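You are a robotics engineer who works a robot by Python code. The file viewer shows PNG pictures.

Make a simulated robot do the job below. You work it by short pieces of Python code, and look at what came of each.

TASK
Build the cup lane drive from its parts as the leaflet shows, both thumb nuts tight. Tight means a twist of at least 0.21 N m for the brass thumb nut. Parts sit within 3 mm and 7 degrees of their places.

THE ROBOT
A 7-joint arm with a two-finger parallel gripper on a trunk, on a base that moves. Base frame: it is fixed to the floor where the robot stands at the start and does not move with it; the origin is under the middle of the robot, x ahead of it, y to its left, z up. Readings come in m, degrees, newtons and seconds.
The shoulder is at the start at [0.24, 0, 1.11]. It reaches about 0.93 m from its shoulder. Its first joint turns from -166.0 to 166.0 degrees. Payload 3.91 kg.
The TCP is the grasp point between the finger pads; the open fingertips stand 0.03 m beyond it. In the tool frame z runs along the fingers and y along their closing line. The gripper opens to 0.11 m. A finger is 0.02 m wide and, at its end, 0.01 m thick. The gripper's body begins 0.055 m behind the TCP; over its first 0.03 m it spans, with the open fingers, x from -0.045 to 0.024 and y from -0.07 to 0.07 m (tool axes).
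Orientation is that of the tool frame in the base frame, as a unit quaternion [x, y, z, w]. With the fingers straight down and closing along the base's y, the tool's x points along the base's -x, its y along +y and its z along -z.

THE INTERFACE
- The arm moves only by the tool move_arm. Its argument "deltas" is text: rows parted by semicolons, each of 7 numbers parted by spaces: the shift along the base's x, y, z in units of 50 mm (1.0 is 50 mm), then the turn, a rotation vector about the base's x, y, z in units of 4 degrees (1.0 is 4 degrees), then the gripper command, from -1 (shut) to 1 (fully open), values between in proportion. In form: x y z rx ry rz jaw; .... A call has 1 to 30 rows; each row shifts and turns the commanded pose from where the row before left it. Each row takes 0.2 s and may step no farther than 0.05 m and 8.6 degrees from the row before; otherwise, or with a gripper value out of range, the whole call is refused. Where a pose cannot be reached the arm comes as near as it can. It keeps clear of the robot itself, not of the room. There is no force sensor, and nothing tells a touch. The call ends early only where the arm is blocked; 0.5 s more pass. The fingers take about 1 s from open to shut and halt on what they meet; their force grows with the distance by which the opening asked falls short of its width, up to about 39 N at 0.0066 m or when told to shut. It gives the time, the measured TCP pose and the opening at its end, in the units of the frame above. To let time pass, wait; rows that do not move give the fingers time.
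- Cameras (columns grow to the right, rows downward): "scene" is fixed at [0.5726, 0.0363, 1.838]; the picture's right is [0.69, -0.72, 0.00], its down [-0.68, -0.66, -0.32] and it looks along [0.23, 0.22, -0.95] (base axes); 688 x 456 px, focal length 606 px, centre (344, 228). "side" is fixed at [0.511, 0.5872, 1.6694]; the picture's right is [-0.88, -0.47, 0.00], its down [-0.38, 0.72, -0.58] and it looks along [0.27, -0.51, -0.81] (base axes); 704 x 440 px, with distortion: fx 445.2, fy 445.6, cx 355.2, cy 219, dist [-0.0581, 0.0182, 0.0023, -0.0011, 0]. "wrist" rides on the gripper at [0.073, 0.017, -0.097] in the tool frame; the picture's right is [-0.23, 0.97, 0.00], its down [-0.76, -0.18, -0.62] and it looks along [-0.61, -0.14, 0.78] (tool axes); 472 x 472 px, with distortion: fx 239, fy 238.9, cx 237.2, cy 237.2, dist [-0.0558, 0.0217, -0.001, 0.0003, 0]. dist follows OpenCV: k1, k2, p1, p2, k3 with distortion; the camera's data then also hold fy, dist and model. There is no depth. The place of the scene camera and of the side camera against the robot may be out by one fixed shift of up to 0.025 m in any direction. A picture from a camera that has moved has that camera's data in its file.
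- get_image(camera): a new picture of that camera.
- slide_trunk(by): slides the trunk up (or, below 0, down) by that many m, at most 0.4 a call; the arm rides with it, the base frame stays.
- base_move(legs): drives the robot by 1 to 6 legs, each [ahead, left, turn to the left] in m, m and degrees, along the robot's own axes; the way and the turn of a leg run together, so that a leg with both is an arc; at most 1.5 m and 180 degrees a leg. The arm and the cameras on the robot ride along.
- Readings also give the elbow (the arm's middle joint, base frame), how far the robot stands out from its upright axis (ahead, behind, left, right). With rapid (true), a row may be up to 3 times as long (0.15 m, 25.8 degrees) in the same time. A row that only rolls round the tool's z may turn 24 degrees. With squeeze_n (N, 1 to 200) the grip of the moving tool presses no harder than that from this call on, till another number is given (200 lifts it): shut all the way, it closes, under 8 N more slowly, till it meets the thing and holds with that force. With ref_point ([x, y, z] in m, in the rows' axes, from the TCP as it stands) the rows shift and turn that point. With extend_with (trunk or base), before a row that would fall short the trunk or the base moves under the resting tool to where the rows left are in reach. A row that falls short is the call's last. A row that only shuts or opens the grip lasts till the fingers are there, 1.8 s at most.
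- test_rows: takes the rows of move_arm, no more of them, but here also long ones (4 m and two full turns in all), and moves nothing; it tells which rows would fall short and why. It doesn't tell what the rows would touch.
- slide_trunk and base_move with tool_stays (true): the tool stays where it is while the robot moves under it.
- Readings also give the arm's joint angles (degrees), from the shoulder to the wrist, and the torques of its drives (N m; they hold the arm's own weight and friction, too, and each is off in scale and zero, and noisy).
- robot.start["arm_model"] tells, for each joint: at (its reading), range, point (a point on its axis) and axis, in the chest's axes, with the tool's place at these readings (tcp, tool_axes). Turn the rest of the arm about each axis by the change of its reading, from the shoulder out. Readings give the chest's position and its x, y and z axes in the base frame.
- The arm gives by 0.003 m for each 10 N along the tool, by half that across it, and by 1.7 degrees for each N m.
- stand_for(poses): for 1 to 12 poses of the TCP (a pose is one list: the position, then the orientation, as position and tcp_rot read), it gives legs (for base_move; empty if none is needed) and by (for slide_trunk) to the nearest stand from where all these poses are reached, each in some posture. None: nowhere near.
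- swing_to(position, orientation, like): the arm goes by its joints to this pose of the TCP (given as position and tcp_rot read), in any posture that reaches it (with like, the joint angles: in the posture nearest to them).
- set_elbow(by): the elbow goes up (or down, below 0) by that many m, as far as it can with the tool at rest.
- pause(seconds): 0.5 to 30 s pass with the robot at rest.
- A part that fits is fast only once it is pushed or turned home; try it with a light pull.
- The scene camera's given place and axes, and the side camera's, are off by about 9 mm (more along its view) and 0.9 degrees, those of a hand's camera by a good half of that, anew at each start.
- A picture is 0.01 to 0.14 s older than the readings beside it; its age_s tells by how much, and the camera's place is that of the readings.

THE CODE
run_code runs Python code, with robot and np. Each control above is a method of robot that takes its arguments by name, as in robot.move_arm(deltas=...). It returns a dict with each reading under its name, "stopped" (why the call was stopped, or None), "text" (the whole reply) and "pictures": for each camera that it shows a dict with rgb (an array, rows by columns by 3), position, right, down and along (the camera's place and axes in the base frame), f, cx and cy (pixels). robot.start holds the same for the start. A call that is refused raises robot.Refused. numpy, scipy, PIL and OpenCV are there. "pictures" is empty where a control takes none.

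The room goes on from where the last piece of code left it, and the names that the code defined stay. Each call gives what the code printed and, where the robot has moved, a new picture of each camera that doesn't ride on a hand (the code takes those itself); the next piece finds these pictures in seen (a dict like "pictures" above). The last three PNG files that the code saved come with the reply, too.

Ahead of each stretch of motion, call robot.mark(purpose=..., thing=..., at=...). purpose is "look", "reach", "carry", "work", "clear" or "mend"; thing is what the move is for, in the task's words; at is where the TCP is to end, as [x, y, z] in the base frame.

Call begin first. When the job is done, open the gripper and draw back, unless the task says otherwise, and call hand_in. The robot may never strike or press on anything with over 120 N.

Request:
begin()

```text
The code runs in /workdir/runs/start0.
clock: 0.0
position: [0.5048, 0.2331, 1.1471]
tcp_rot: [0.0, 1.0, 0.0, -0.001]
finger_gap: 0.11
joint angles: [26.1, 112.8, -62.3, 118.8, -56.2, 100.9, -78.4]
joint torques: [0.45, 10.55, 7.24, -4.16, 0.04, -0.03, -0.05]
elbow: [0.5468, -0.1129, 1.263]
trunk travel left (down, up): [-0.625, 0.057]
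robot x, y, heading: [0.0006, 0.0021, 0.2]
stands out: [0.617, 0.34, 0.34, 0.34]
chest position: [0.1399, -0.0005, 1.1103]
chest axes: [[1.0, 0.0, 0.0], [0.0, 1.0, 0.0], [0.0, 0.0, 1.0]]
at 0 s; pictures: scene, side
```

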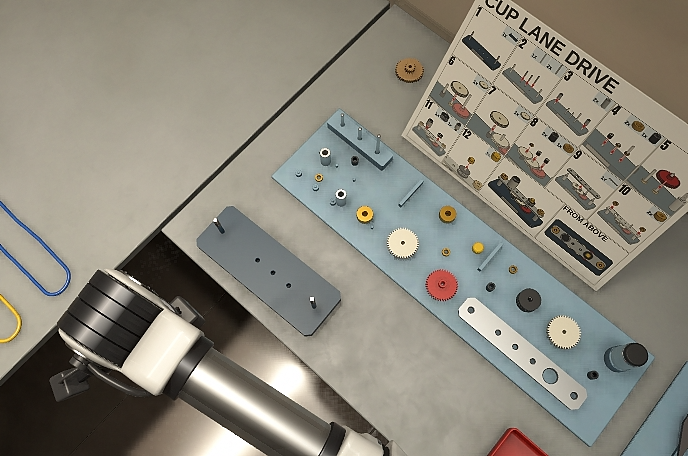

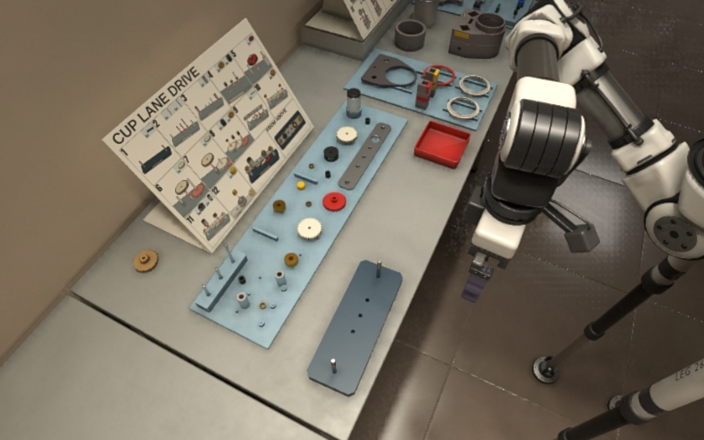

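```python
from PIL import Image
import cv2, json
print(robot.start.keys())
print(robot.start['text'])
print(robot.start['arm_model'])
for k,v in robot.start['pictures'].items():
    print(k,{a:b for a,b in v.items() if a!='rgb'})
w=robot.get_image(camera='wrist')
print(w['text'])
for k,v in w['pictures'].items():
    print(k,{a:b for a,b in v.items() if a!='rgb'})
P0=robot.start['pictures']
def crop(img,x0,y0,x1,y1,s,name):
    a=img[max(0,y0):y1,max(0,x0):x1]
    a=cv2.resize(a,None,fx=s,fy=s,interpolation=cv2.INTER_CUBIC)
    Image.fromarray(a).save(name)
crop(P0['scene']['rgb'],395,0,688,295,4,'a.png')
crop(P0['side']['rgb'],95,10,320,260,5,'b.png')
Image.fromarray(w['pictures']['wrist']['rgb']).save('c.png')
```

```text
dict_keys(['stopped', 'text', 'clock', 'position', 'tcp_rot', 'finger_gap', 'joint angles', 'joint torques', 'elbow', 'trunk travel left (down, up)', 'robot x, y, heading', 'stands out', 'chest position', 'chest axes', 'pictures', 'arm_model'])
clock: 0.0
position: [0.5048, 0.2331, 1.1471]
tcp_rot: [0.0, 1.0, 0.0, -0.001]
finger_gap: 0.11
joint angles: [26.1, 112.8, -62.3, 118.8, -56.2, 100.9, -78.4]
joint torques: [0.45, 10.55, 7.24, -4.16, 0.04, -0.03, -0.05]
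elbow: [0.5468, -0.1129, 1.263]
trunk travel left (down, up): [-0.625, 0.057]
robot x, y, heading: [0.0006, 0.0021, 0.2]
stands out: [0.617, 0.34, 0.34, 0.34]
chest position: [0.1399, -0.0005, 1.1103]
chest axes: [[1.0, 0.0, 0.0], [0.0, 1.0, 0.0], [0.0, 0.0, 1.0]]
{'at': [26.15, 112.79, -62.31, 118.76, -56.25, 100.88, -78.36], 'range': [[-164.0, 164.0], [-66.0, 124.0], [-147.0, 147.0], [2.0, 147.0], [-164.0, 164.0], [-115.0, 115.0], [-172.0, 172.0]], 'point': [[0.1, 0.0, 0.1], [0.1, 0.0, 0.0], [0.1894, -0.0439, 0.0418], [0.406, -0.1154, 0.1546], [0.4127, -0.0024, 0.1956], [0.3643, 0.2331, 0.2419], [0.3643, 0.2331, 0.1719]], 'axis': [[0.0, 0.0, -1.0], [-0.4407, -0.8976, 0.0], [0.8276, -0.4063, 0.3873], [-0.5127, -0.266, 0.8163], [-0.1978, 0.9618, 0.1892], [-0.9795, -0.2014, -0.0002], [0.0001, 0.0005, -1.0]], 'slides': [False, False, False, False, False, False, False], 'tcp': [0.3643, 0.2332, 0.0369], 'tool_axes': [[-1.0, 0.0003, -0.0001], [0.0003, 1.0, 0.0005], [0.0001, 0.0005, -1.0]]}
scene {'position': array([0.5726, 0.0363, 1.838 ]), 'right': array([ 0.6938, -0.7202,  0.    ]), 'down': array([-0.6828, -0.6578, -0.3178]), 'along': array([ 0.2289,  0.2205, -0.9482]), 'f': 605.8, 'cx': 344.0, 'cy': 228.0, 'age_s': 0.061}
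wrist {'position': array([0.4318, 0.2497, 1.245 ]), 'right': array([2.256e-01, 9.743e-01, 1.000e-04]), 'down': array([ 0.7621, -0.1765,  0.623 ]), 'along': array([ 0.607 , -0.1404, -0.7822]), 'f': 239.0, 'cx': 237.2, 'cy': 237.2, 'fy': 238.9, 'dist': array([-0.0558,  0.0217, -0.001 ,  0.0003,  0.    ]), 'model': 'radial', 'age_s': 0.045}
side {'position': array([0.511 , 0.5872, 1.6694]), 'right': array([-0.8838, -0.4679,  0.    ]), 'down': array([-0.3807,  0.719 , -0.5814]), 'along': array([ 0.272 , -0.5139, -0.8136]), 'f': 445.2, 'cx': 355.2, 'cy': 219.0, 'fy': 445.6, 'dist': array([-0.0581,  0.0182,  0.0023, -0.0011,  0.    ]), 'model': 'radial', 'age_s': 0.044}
taken
wrist {'position': array([0.4318, 0.2497, 1.245 ]), 'right': array([2.256e-01, 9.743e-01, 1.000e-04]), 'down': array([ 0.7621, -0.1765,  0.623 ]), 'along': array([ 0.607 , -0.1404, -0.7822]), 'f': 239.0, 'cx': 237.2, 'cy': 237.2, 'fy': 238.9, 'dist': array([-0.0558,  0.0217, -0.001 ,  0.0003,  0.    ]), 'model': 'radial', 'age_s': 0.045}
at 0 s; pictures: a.png, b.png, c.png
```

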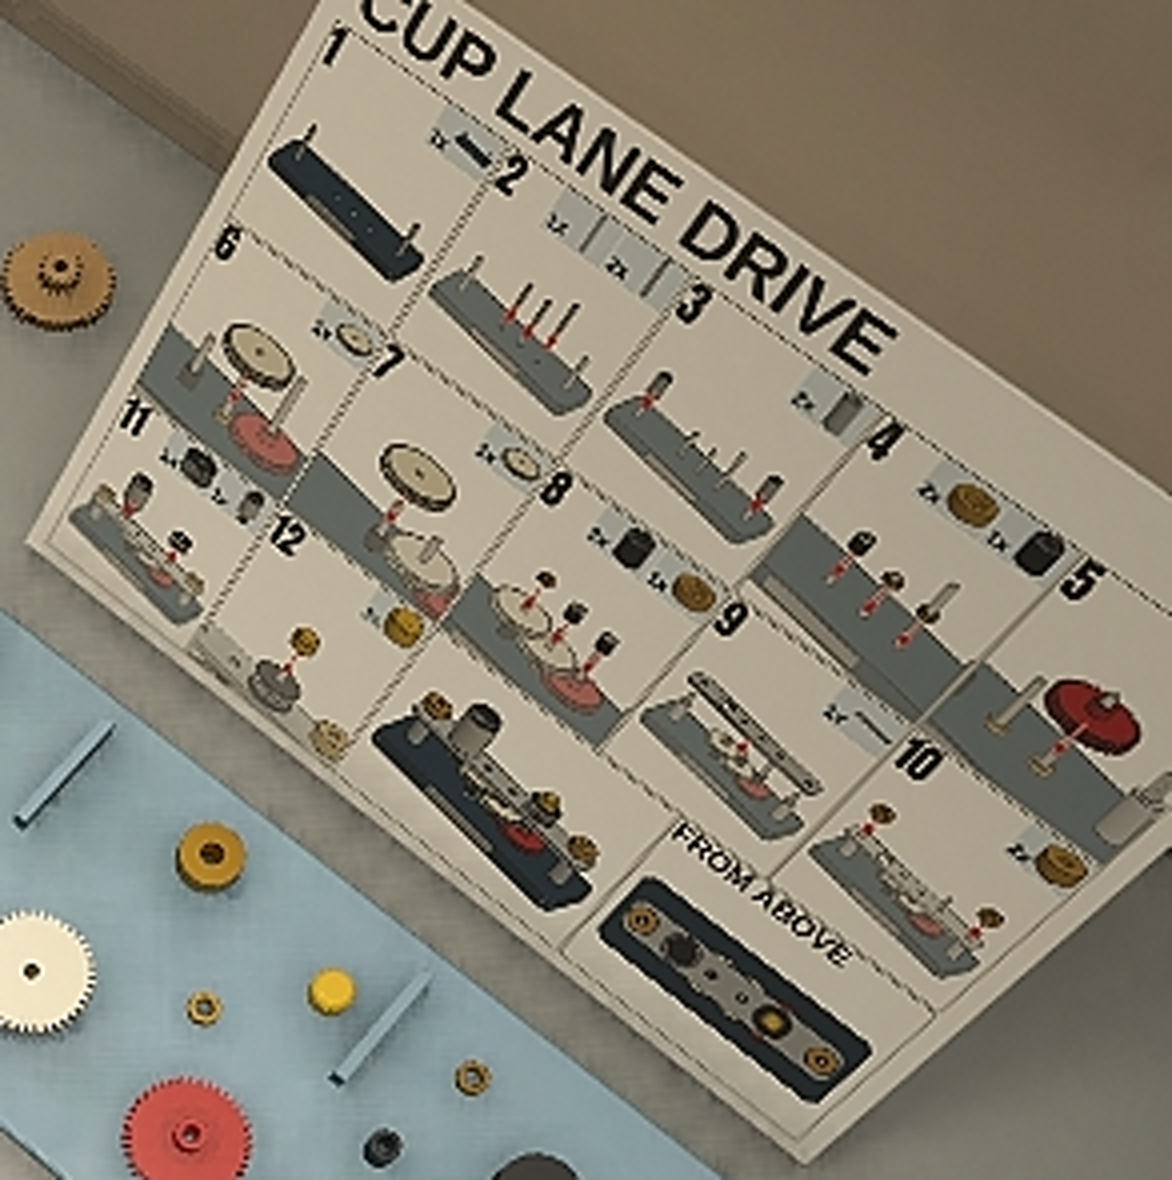

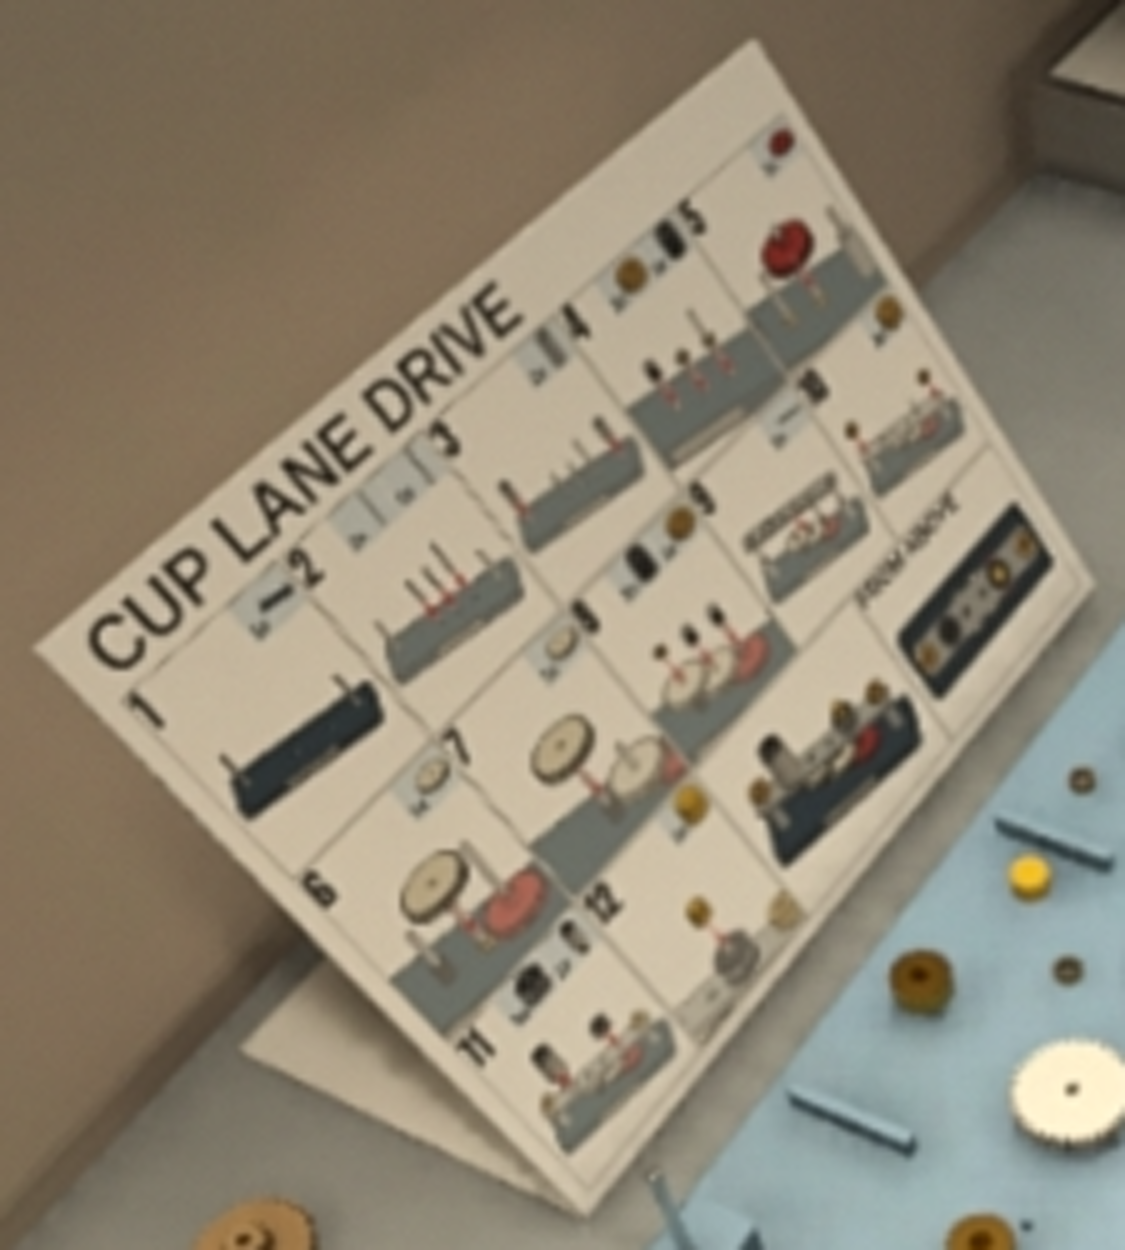

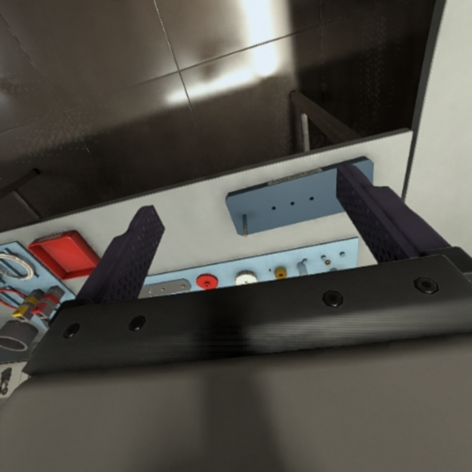

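```python
def avg(cam,n=8):
    acc=None
    for i in range(n):
        p=robot.get_image(camera=cam)['pictures'][cam]
        acc=p['rgb'].astype(float) if acc is None else acc+p['rgb']
    p=dict(p); p['rgb']=np.clip(acc/n+0.5,0,255).astype(np.uint8); p['f32']=acc/n
    return p
S0=avg('scene',12); D0=avg('side',12); W0=avg('wrist',8)
print(np.abs(S0['f32']-P0['scene']['rgb']).mean(), np.abs(D0['f32']-P0['side']['rgb']).mean())
crop(S0['rgb'],265,95,465,315,6,'a.png')
crop(S0['rgb'],430,200,670,450,5,'b.png')
crop(S0['rgb'],185,190,355,345,7,'c.png')
```

```text
0.6368833476415523 0.6532988801365932
at 0 s; pictures: a.png, b.png, c.png
```

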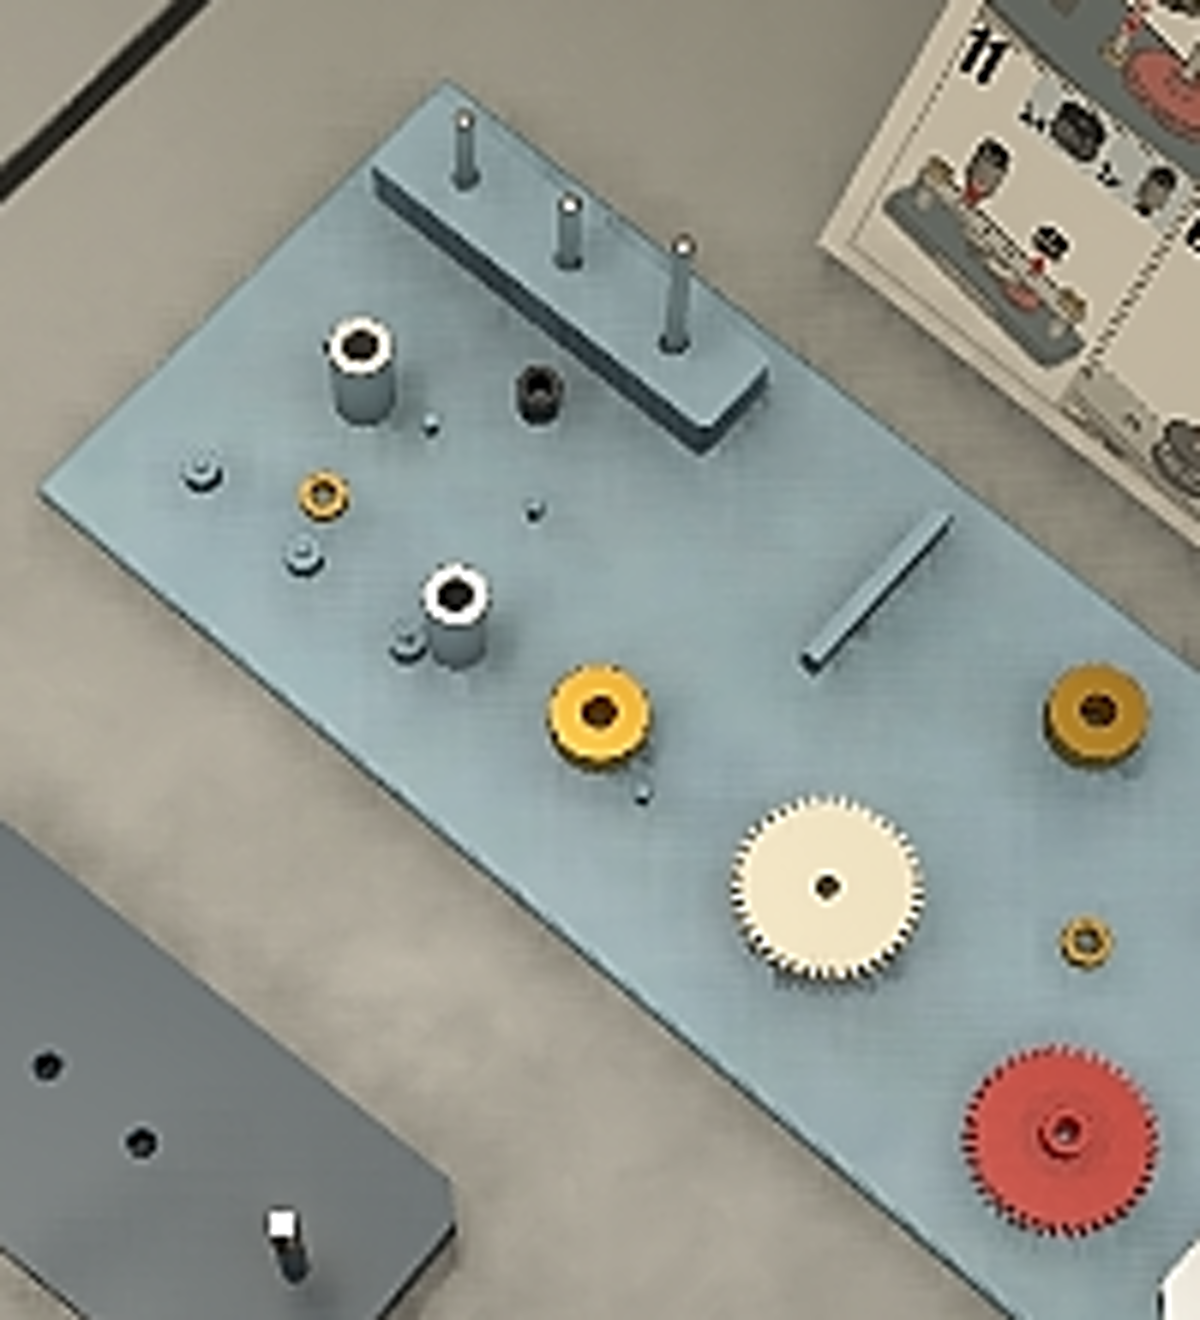

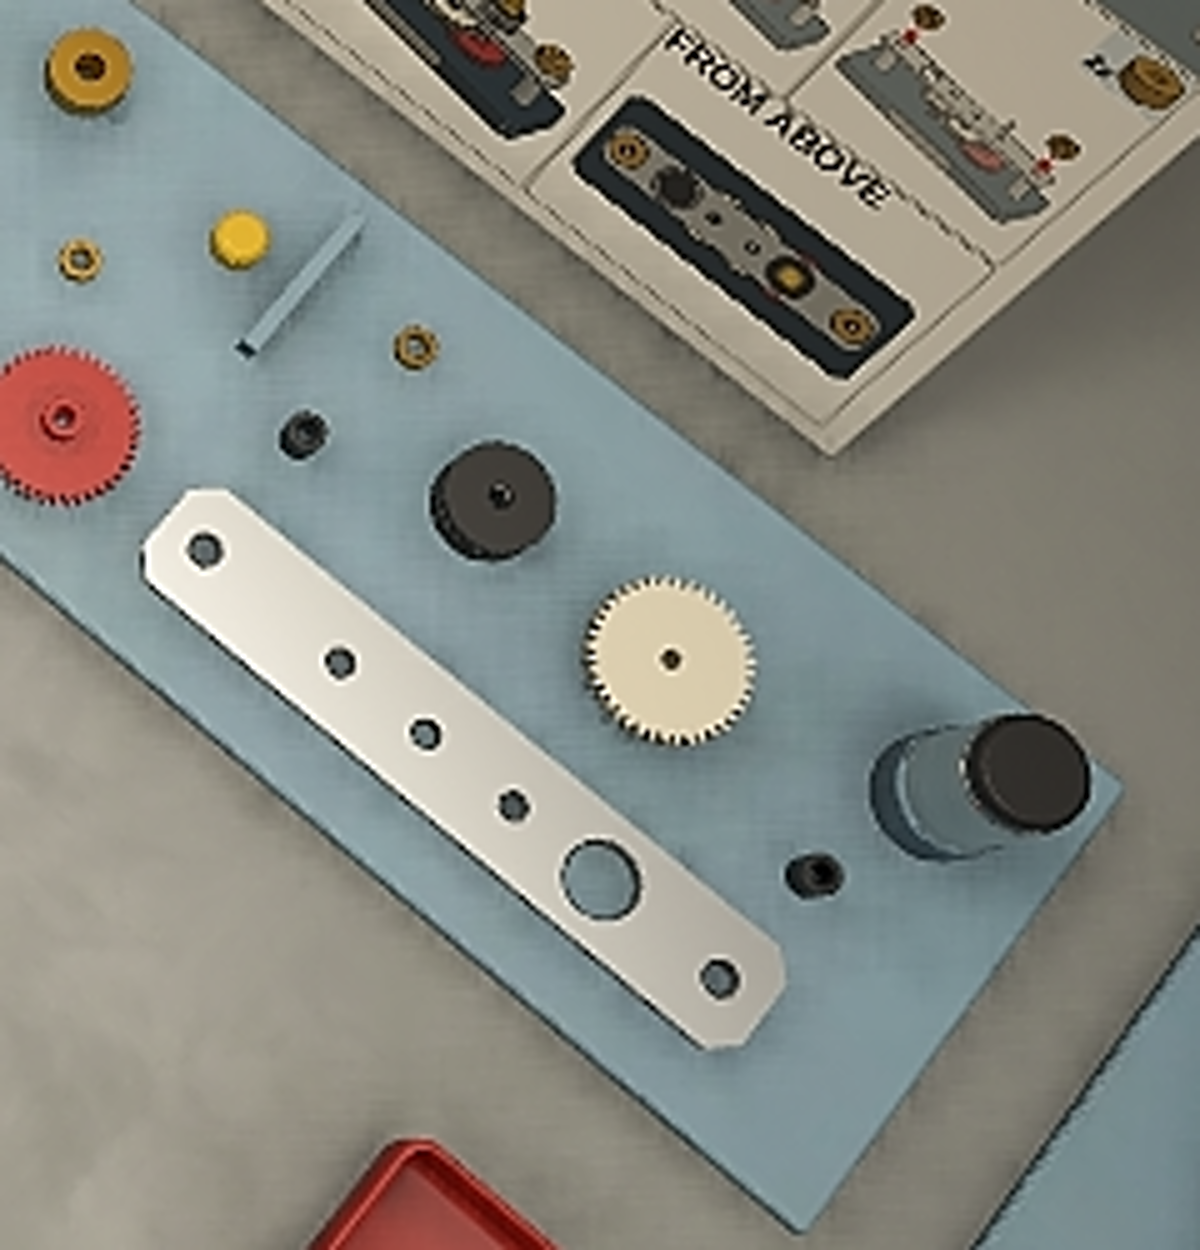

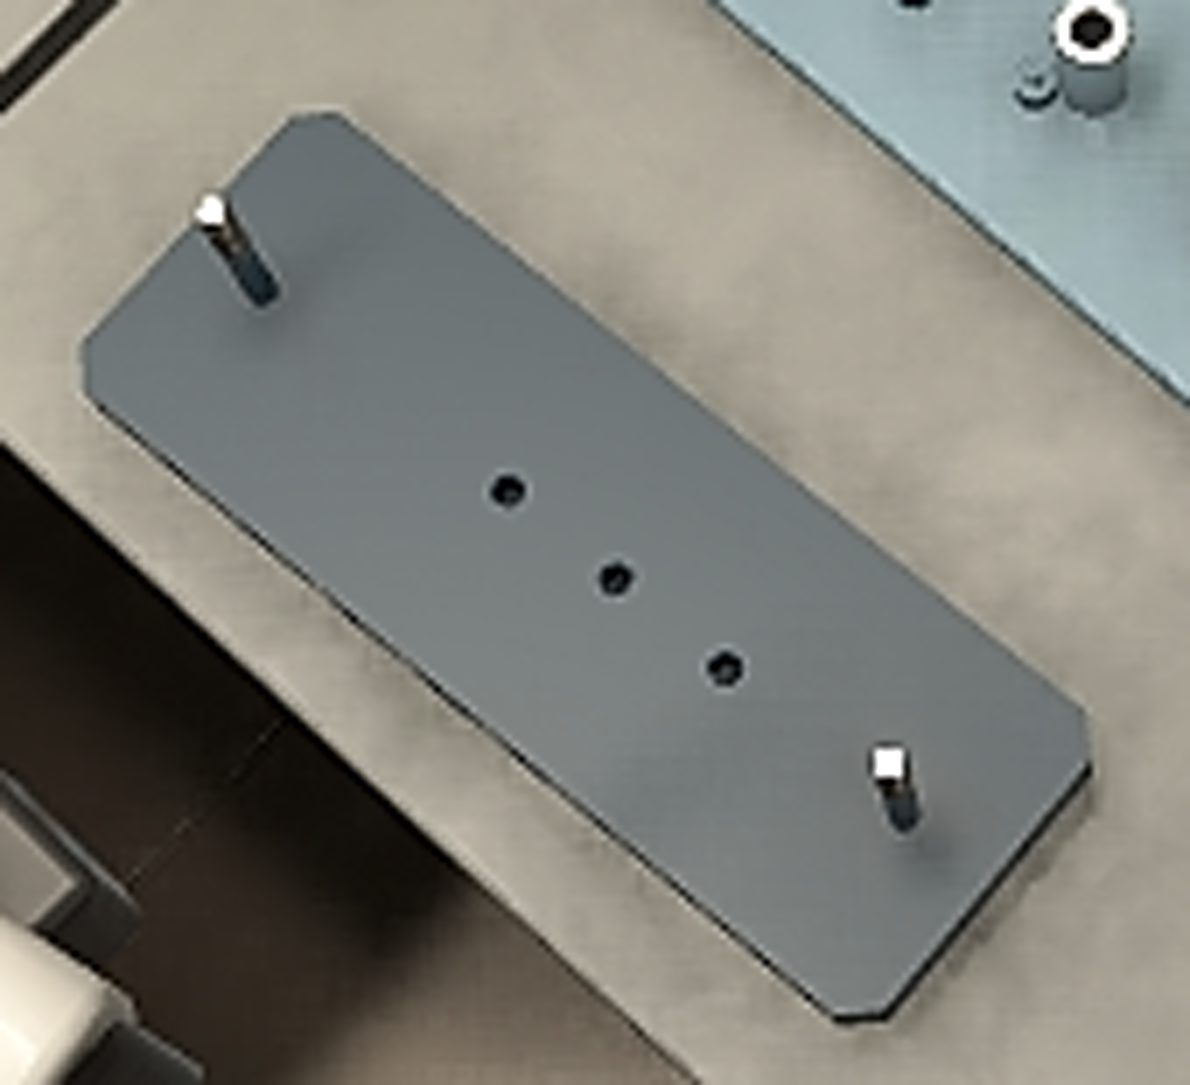

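```python
crop(D0['rgb'],180,190,350,355,7,'a.png')
crop(D0['rgb'],265,75,420,225,8,'b.png')
# rectified leaflet from the scene camera
src=np.float32([[402,136],[596,291],[688+ 22,186-22+3],[481,-12]])
def rect(img,src,W,H,name):
    M=cv2.getPerspectiveTransform(np.float32(src),np.float32([[0,H],[W,H],[W,0],[0,0]]))
    o=cv2.warpPerspective(img,M,(W,H),flags=cv2.INTER_LANCZOS4)
    Image.fromarray(o).save(name); return o
o=rect(S0['rgb'],[[401.5,135.5],[596,291],[730,143],[480,-13]],1600,1130,'c.png')
```

```text
at 0 s; pictures: a.png, b.png, c.png
```

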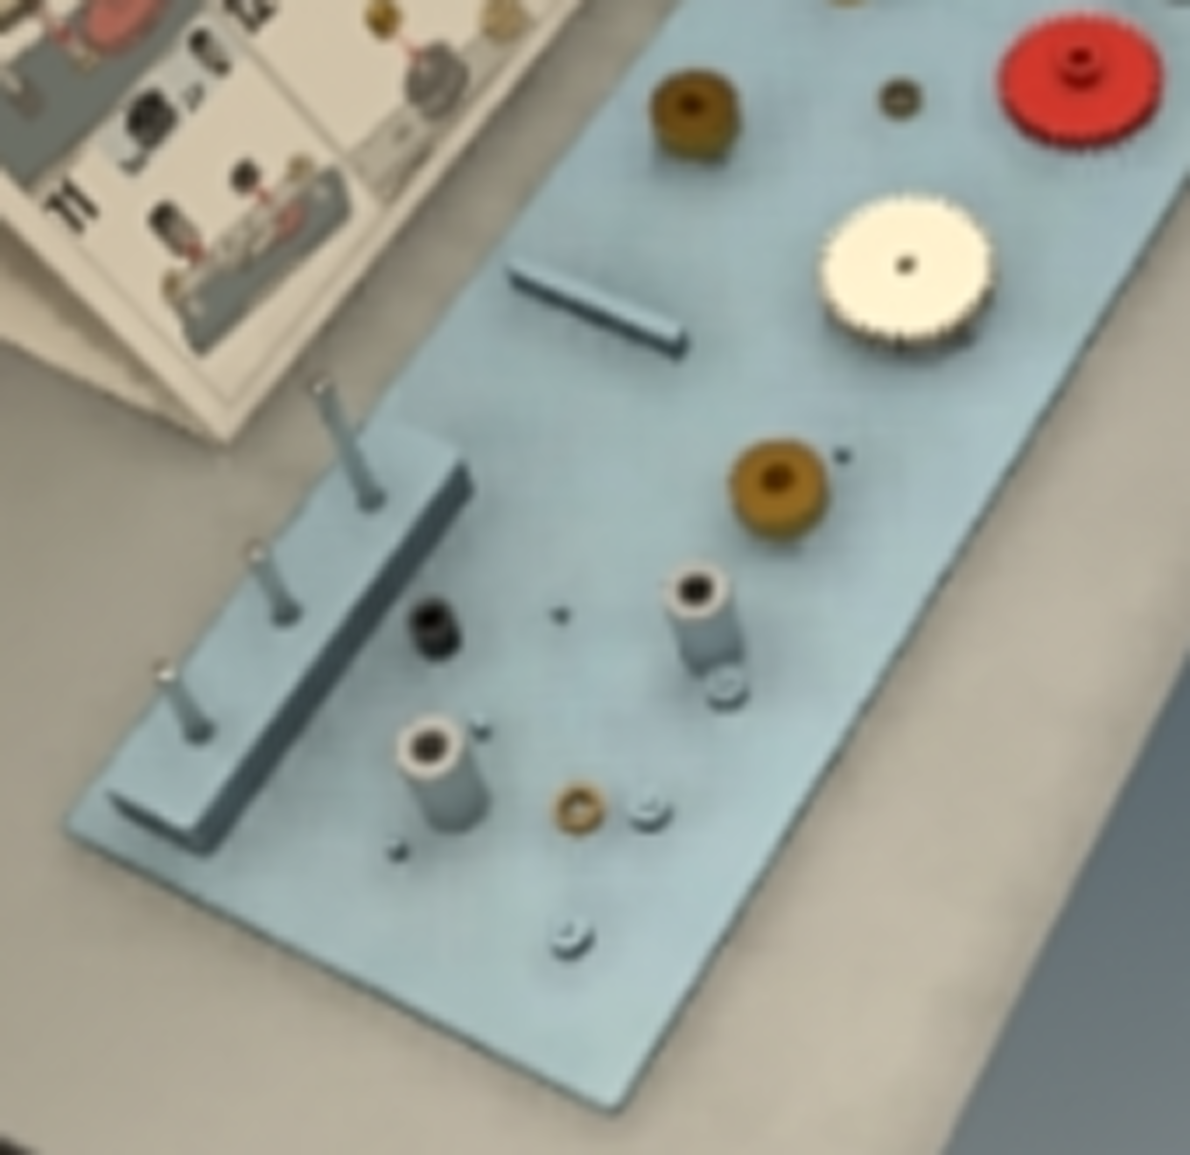

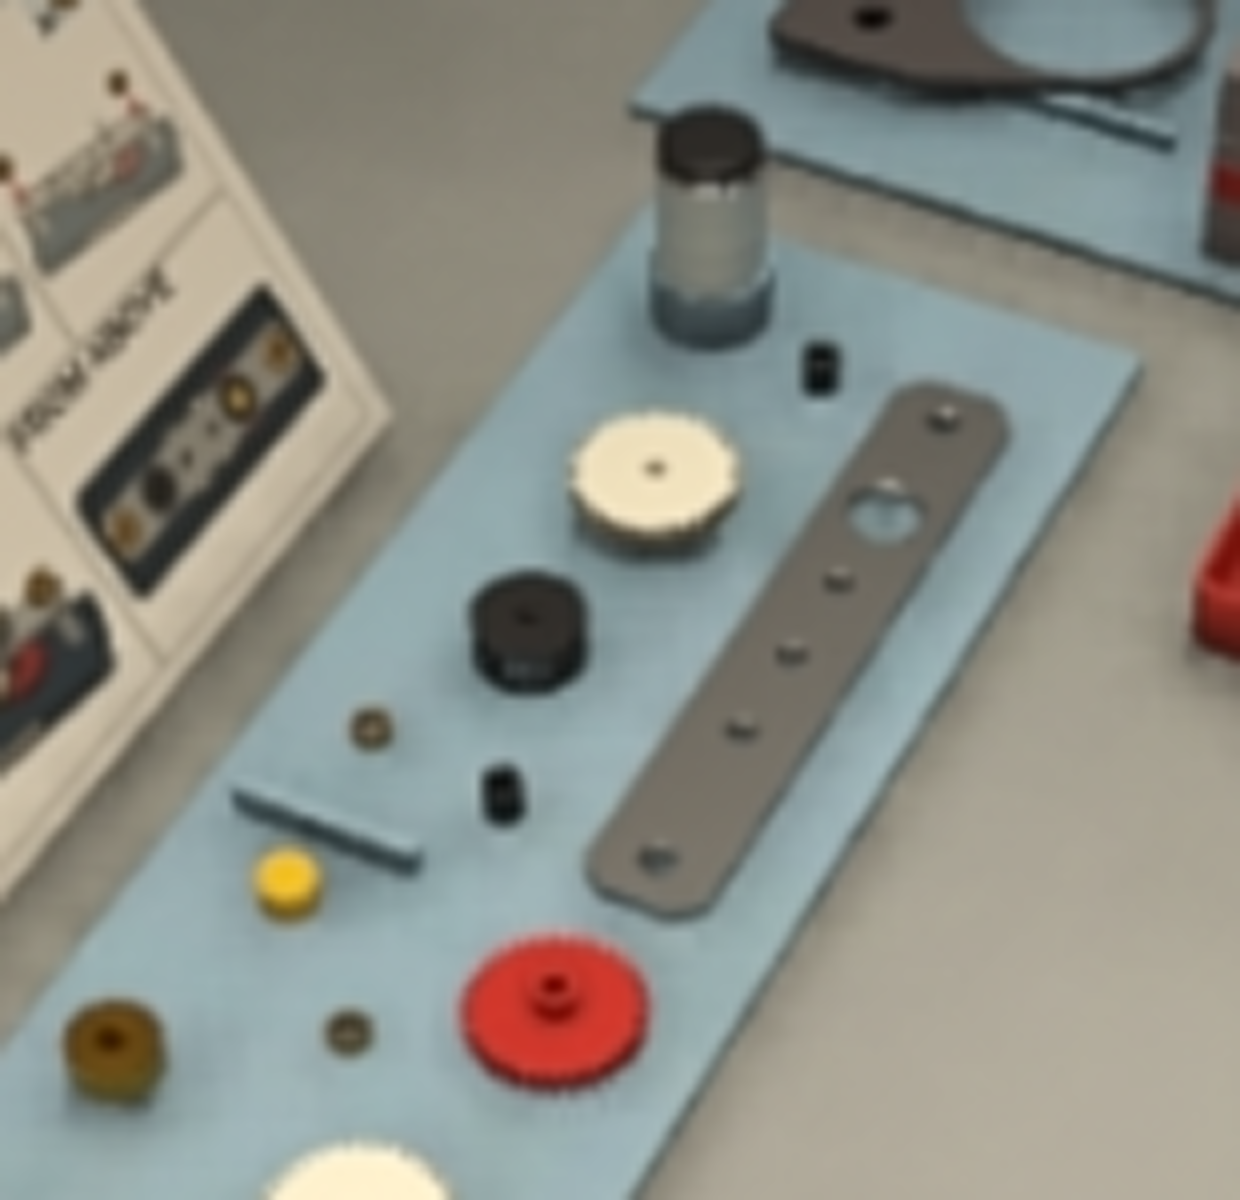

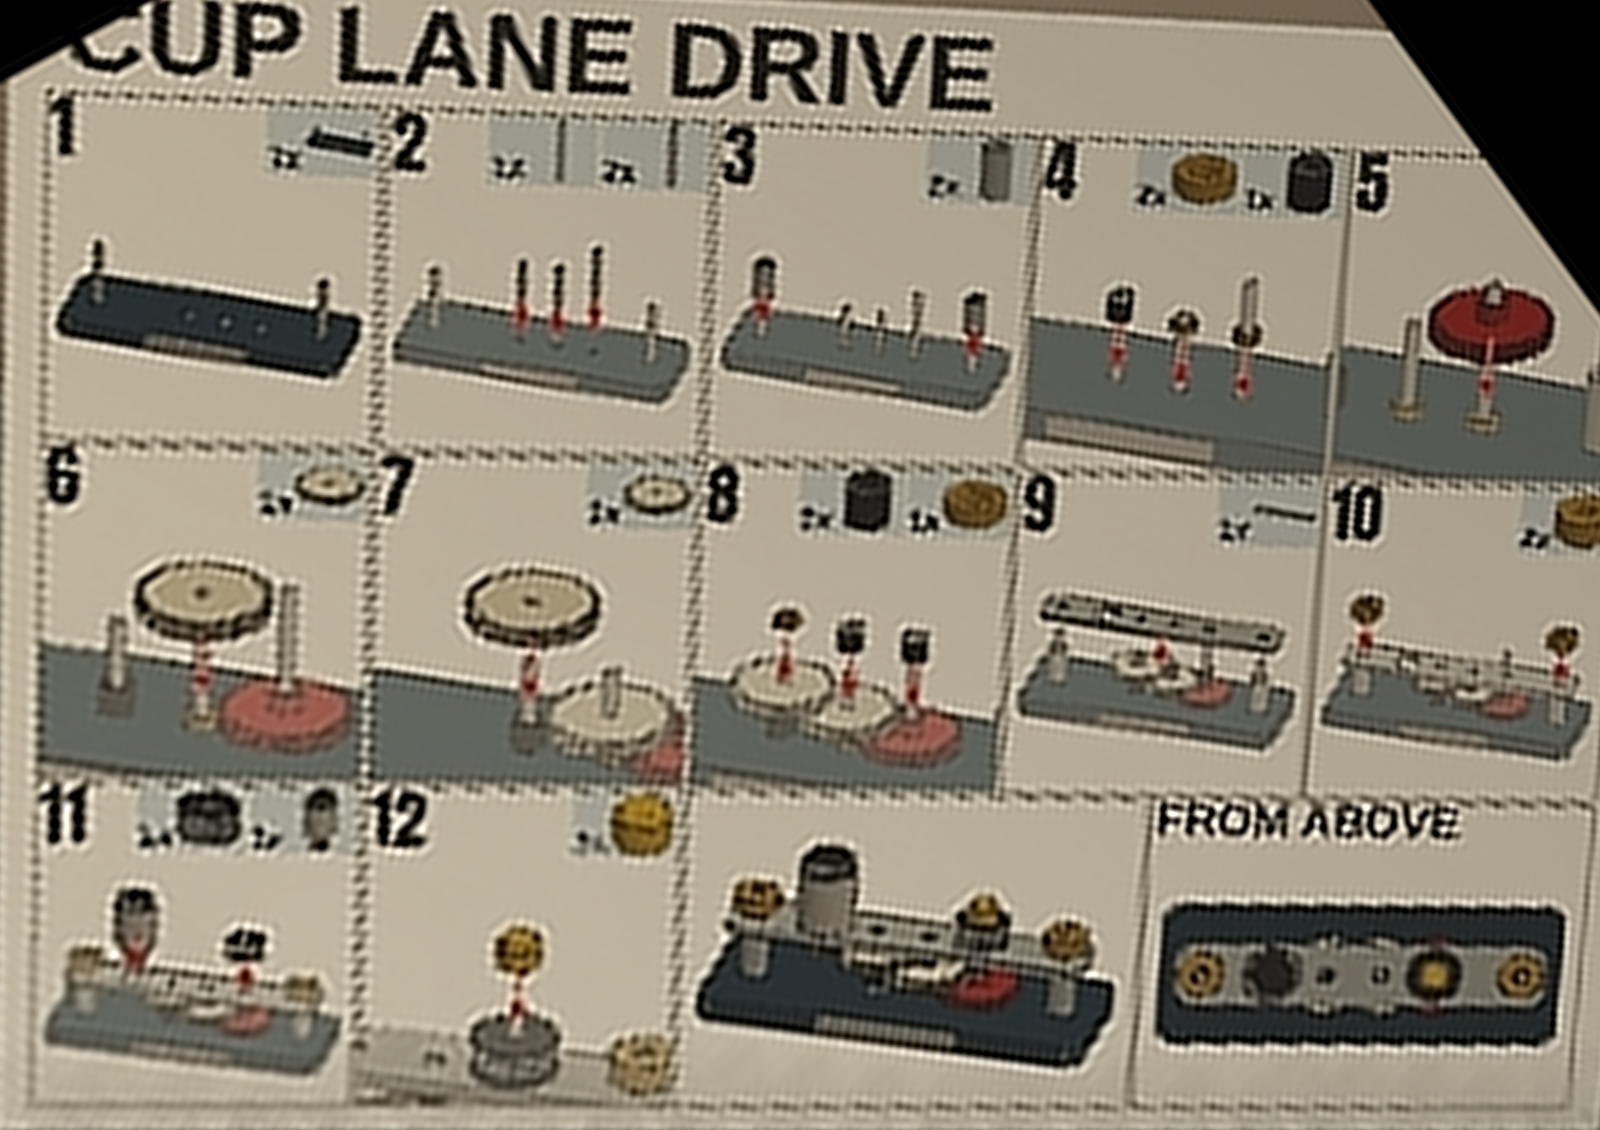

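```python
import time
from scipy.spatial.transform import Rotation as Rot
from scipy.optimize import least_squares
np.set_printoptions(precision=4,suppress=True,linewidth=160)
class Cam:
    def __init__(s,p=None):
        if p is None: return
        s.C=np.array(p['position'],float)
        R=np.array([p['right'],p['down'],p['along']],float)
        u,_,vt=np.linalg.svd(R); s.R=u@vt
        s.fx=p['f']; s.fy=p.get('fy',p['f']); s.cx=p['cx']; s.cy=p['cy']
        s.d=np.array(p.get('dist',np.zeros(5)),float)
    def copy(s):
        c=Cam(); c.__dict__=dict(s.__dict__); return c
    def proj(s,X):
        X=np.asarray(X,float); q=(X-s.C)@s.R.T
        x=q[...,0]/q[...,2]; y=q[...,1]/q[...,2]
        k1,k2,p1,p2,k3=s.d; r2=x*x+y*y; g=1+k1*r2+k2*r2*r2+k3*r2**3
        xd=x*g+2*p1*x*y+p2*(r2+2*x*x); yd=y*g+p1*(r2+2*y*y)+2*p2*x*y
        return np.stack([s.fx*xd+s.cx-0.5,s.fy*yd+s.cy-0.5],-1)   # pixel-centre coordinates
    def ray(s,uv):
        uv=np.asarray(uv,float)
        xd=(uv[...,0]+0.5-s.cx)/s.fx; yd=(uv[...,1]+0.5-s.cy)/s.fy
        x,y=xd.copy(),yd.copy(); k1,k2,p1,p2,k3=s.d
        for i in range(20):
            r2=x*x+y*y; g=1+k1*r2+k2*r2*r2+k3*r2**3
            x=(xd-2*p1*x*y-p2*(r2+2*x*x))/g; y=(yd-p1*(r2+2*y*y)-2*p2*x*y)/g
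        d=np.stack([x,y,np.ones_like(x)],-1)@s.R
        return d/np.linalg.norm(d,axis=-1,keepdims=True)
    def onz(s,uv,z):
        d=s.ray(uv); t=(z-s.C[2])/d[...,2]
        return s.C+d*t[...,None]
def tri(obs):
    A=np.zeros((3,3)); b=np.zeros(3)
    for c,uv in obs:
        d=c.ray(uv); M=np.eye(3)-np.outer(d,d); A+=M; b+=M@c.C
    X=np.linalg.solve(A,b)
    return X,[np.round(c.proj(X)-uv,2) for c,uv in obs]
cS=Cam(S0); cD=Cam(D0); cW0=Cam(W0)
def uc(x0,y0,s,u,v): return np.array([x0+(u+0.5)/s-0.5,y0+(v+0.5)/s-0.5])
sa=lambda u,v:uc(265,95,6,u,v); sb=lambda u,v:uc(430,200,5,u,v); sc=lambda u,v:uc(185,190,7,u,v)
da=lambda u,v:uc(180,190,7,u,v); db=lambda u,v:uc(265,75,8,u,v)
F={'ax1top':(sa(464,120),da(164,674)),'ax2top':(sa(570,204),da(255,552)),'ax3top':(sa(684,245),da(319,385)),
'ax1bot':(sa(466,181),da(199,731)),'ax2bot':(sa(569,262),da(285,613)),'ax3bot':(sa(675,344),da(370,498)),
'post1':(sa(360,345),da(429,746)),'post2':(sa(456,594),da(696,589)),'wash1':(sa(324,494),da(579,808)),
'nut1':(sa(599,711),da(777,479)),'nut2':(sa(1098,710),da(692,104)),'gw1':(sa(827,886),da(906,264)),
'wash2':(sa(1086,940),da(900,98)),'red':(sa(1066,1130),da(1080,57)),'blk1':(sa(540,386),da(430,617)),
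'cap':(sb(241,237),db(287,872)),'wash3':(sb(416,346),db(371,727)),'blk2':(sb(308,429),db(501,780)),
'roller':(sb(501,495),db(527,616)),'gw2':(sb(671,659),db(655,468)),'blk3':(sb(823,873),db(821,354)),
'motor':(sb(1031,771),db(711,143)),'b1':(sb(205,550),db(657,858)),'b2':(sb(340,662),db(742,727)),'b3':(sb(426,733),db(791,652)),
'b4':(sb(514,805),db(838,579)),'b5':(sb(601,879),db(886,513)),'b6':(sb(720,978),db(943,418)),
'matA':(sa(40,487),da(614,1108)),'matB':(sa(447,78),da(66,824)),'matC':(sb(803,1232),db(1140,358))}
for k,(a,b) in F.items():
    X,e=tri([(cS,a),(cD,b)]); print(k,X,e)
crop(D0['rgb'],295,250,415,400,8,'a.png')
crop(W0['rgb'],130,140,390,310,5,'b.png')
```

```text
ax1top [0.9334 0.3876 0.9327] [array([-0.  ,  0.01]), array([-0.01, -0.  ])]
ax2top [0.9342 0.3475 0.9345] [array([-0.04,  0.08]), array([-0.08, -0.03])]
ax3top [0.9352 0.3076 0.962 ] [array([-0.09,  0.19]), array([-0.16, -0.07])]
ax1bot [0.9338 0.3872 0.8975] [array([ 0.05, -0.1 ]), array([0.1 , 0.04])]
ax2bot [0.935  0.3474 0.8987] [array([ 0., -0.]), array([0., 0.])]
ax3bot [0.9357 0.3071 0.9008] [array([-0.14,  0.27]), array([-0.24, -0.1 ])]
post1 [0.8686 0.3661 0.9146] [array([-0.27,  0.51]), array([-0.49, -0.2 ])]
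post2 [0.8319 0.2941 0.9166] [array([-0.57,  0.98]), array([-0.9 , -0.37])]
wash1 [0.8377 0.3523 0.8816] [array([-0.56,  0.98]), array([-0.94, -0.38])]
nut1 [0.8389 0.2466 0.8991] [array([-0.69,  1.16]), array([-1.03, -0.43])]
nut2 [0.9327 0.1477 0.9036] [array([-0.58,  1.03]), array([-0.82, -0.37])]
gw1 [0.8439 0.1673 0.9023] [array([-0.79,  1.3 ]), array([-1.08, -0.46])]
wash2 [0.8839 0.1079 0.8912] [array([-0.95,  1.58]), array([-1.25, -0.55])]
red [0.8361 0.0767 0.9054] [array([-1.07,  1.72]), array([-1.34, -0.57])]
blk1 [0.9017 0.3277 0.8938] [array([-0.25,  0.47]), array([-0.43, -0.18])]
cap [0.9225 0.0746 0.9025] [array([-0.66,  1.12]), array([-0.85, -0.39])]
wash3 [0.9353 0.0108 0.8948] [array([-0.97,  1.63]), array([-1.18, -0.55])]
blk2 [0.8865 0.0186 0.9051] [array([-1.08,  1.77]), array([-1.3 , -0.58])]
roller [ 0.9103 -0.038   0.9089] [array([-1.18,  1.92]), array([-1.35, -0.62])]
gw2 [ 0.9046 -0.1064  0.9134] [array([-1.25,  2.01]), array([-1.35, -0.62])]
blk3 [ 0.8853 -0.1784  0.9106] [array([-1.56,  2.47]), array([-1.59, -0.71])]
motor [ 0.9302 -0.1909  0.9671] [array([-1.44,  2.3 ]), array([-1.41, -0.68])]
b1 [0.837  0.017  0.8963] [array([-1.14,  1.82]), array([-1.37, -0.58])]
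b2 [ 0.8376 -0.0355  0.9003] [array([-1.3 ,  2.06]), array([-1.48, -0.63])]
b3 [ 0.8387 -0.0682  0.9009] [array([-1.39,  2.19]), array([-1.54, -0.66])]
b4 [ 0.8398 -0.1009  0.9016] [array([-1.47,  2.33]), array([-1.6 , -0.68])]
b5 [ 0.8404 -0.1336  0.9009] [array([-1.68,  2.64]), array([-1.77, -0.76])]
b6 [ 0.8414 -0.176   0.9047] [array([-1.58,  2.49]), array([-1.62, -0.69])]
matA [0.7848 0.4157 0.8728] [array([-0.61,  1.01]), array([-1.03, -0.41])]
matB [0.9609 0.422  0.8777] [array([-0.26,  0.55]), array([-0.53, -0.21])]
matC [ 0.8022 -0.2388  0.8965] [array([-1.91,  3.01]), array([-1.89, -0.75])]
at 0 s; pictures: a.png, b.png
```

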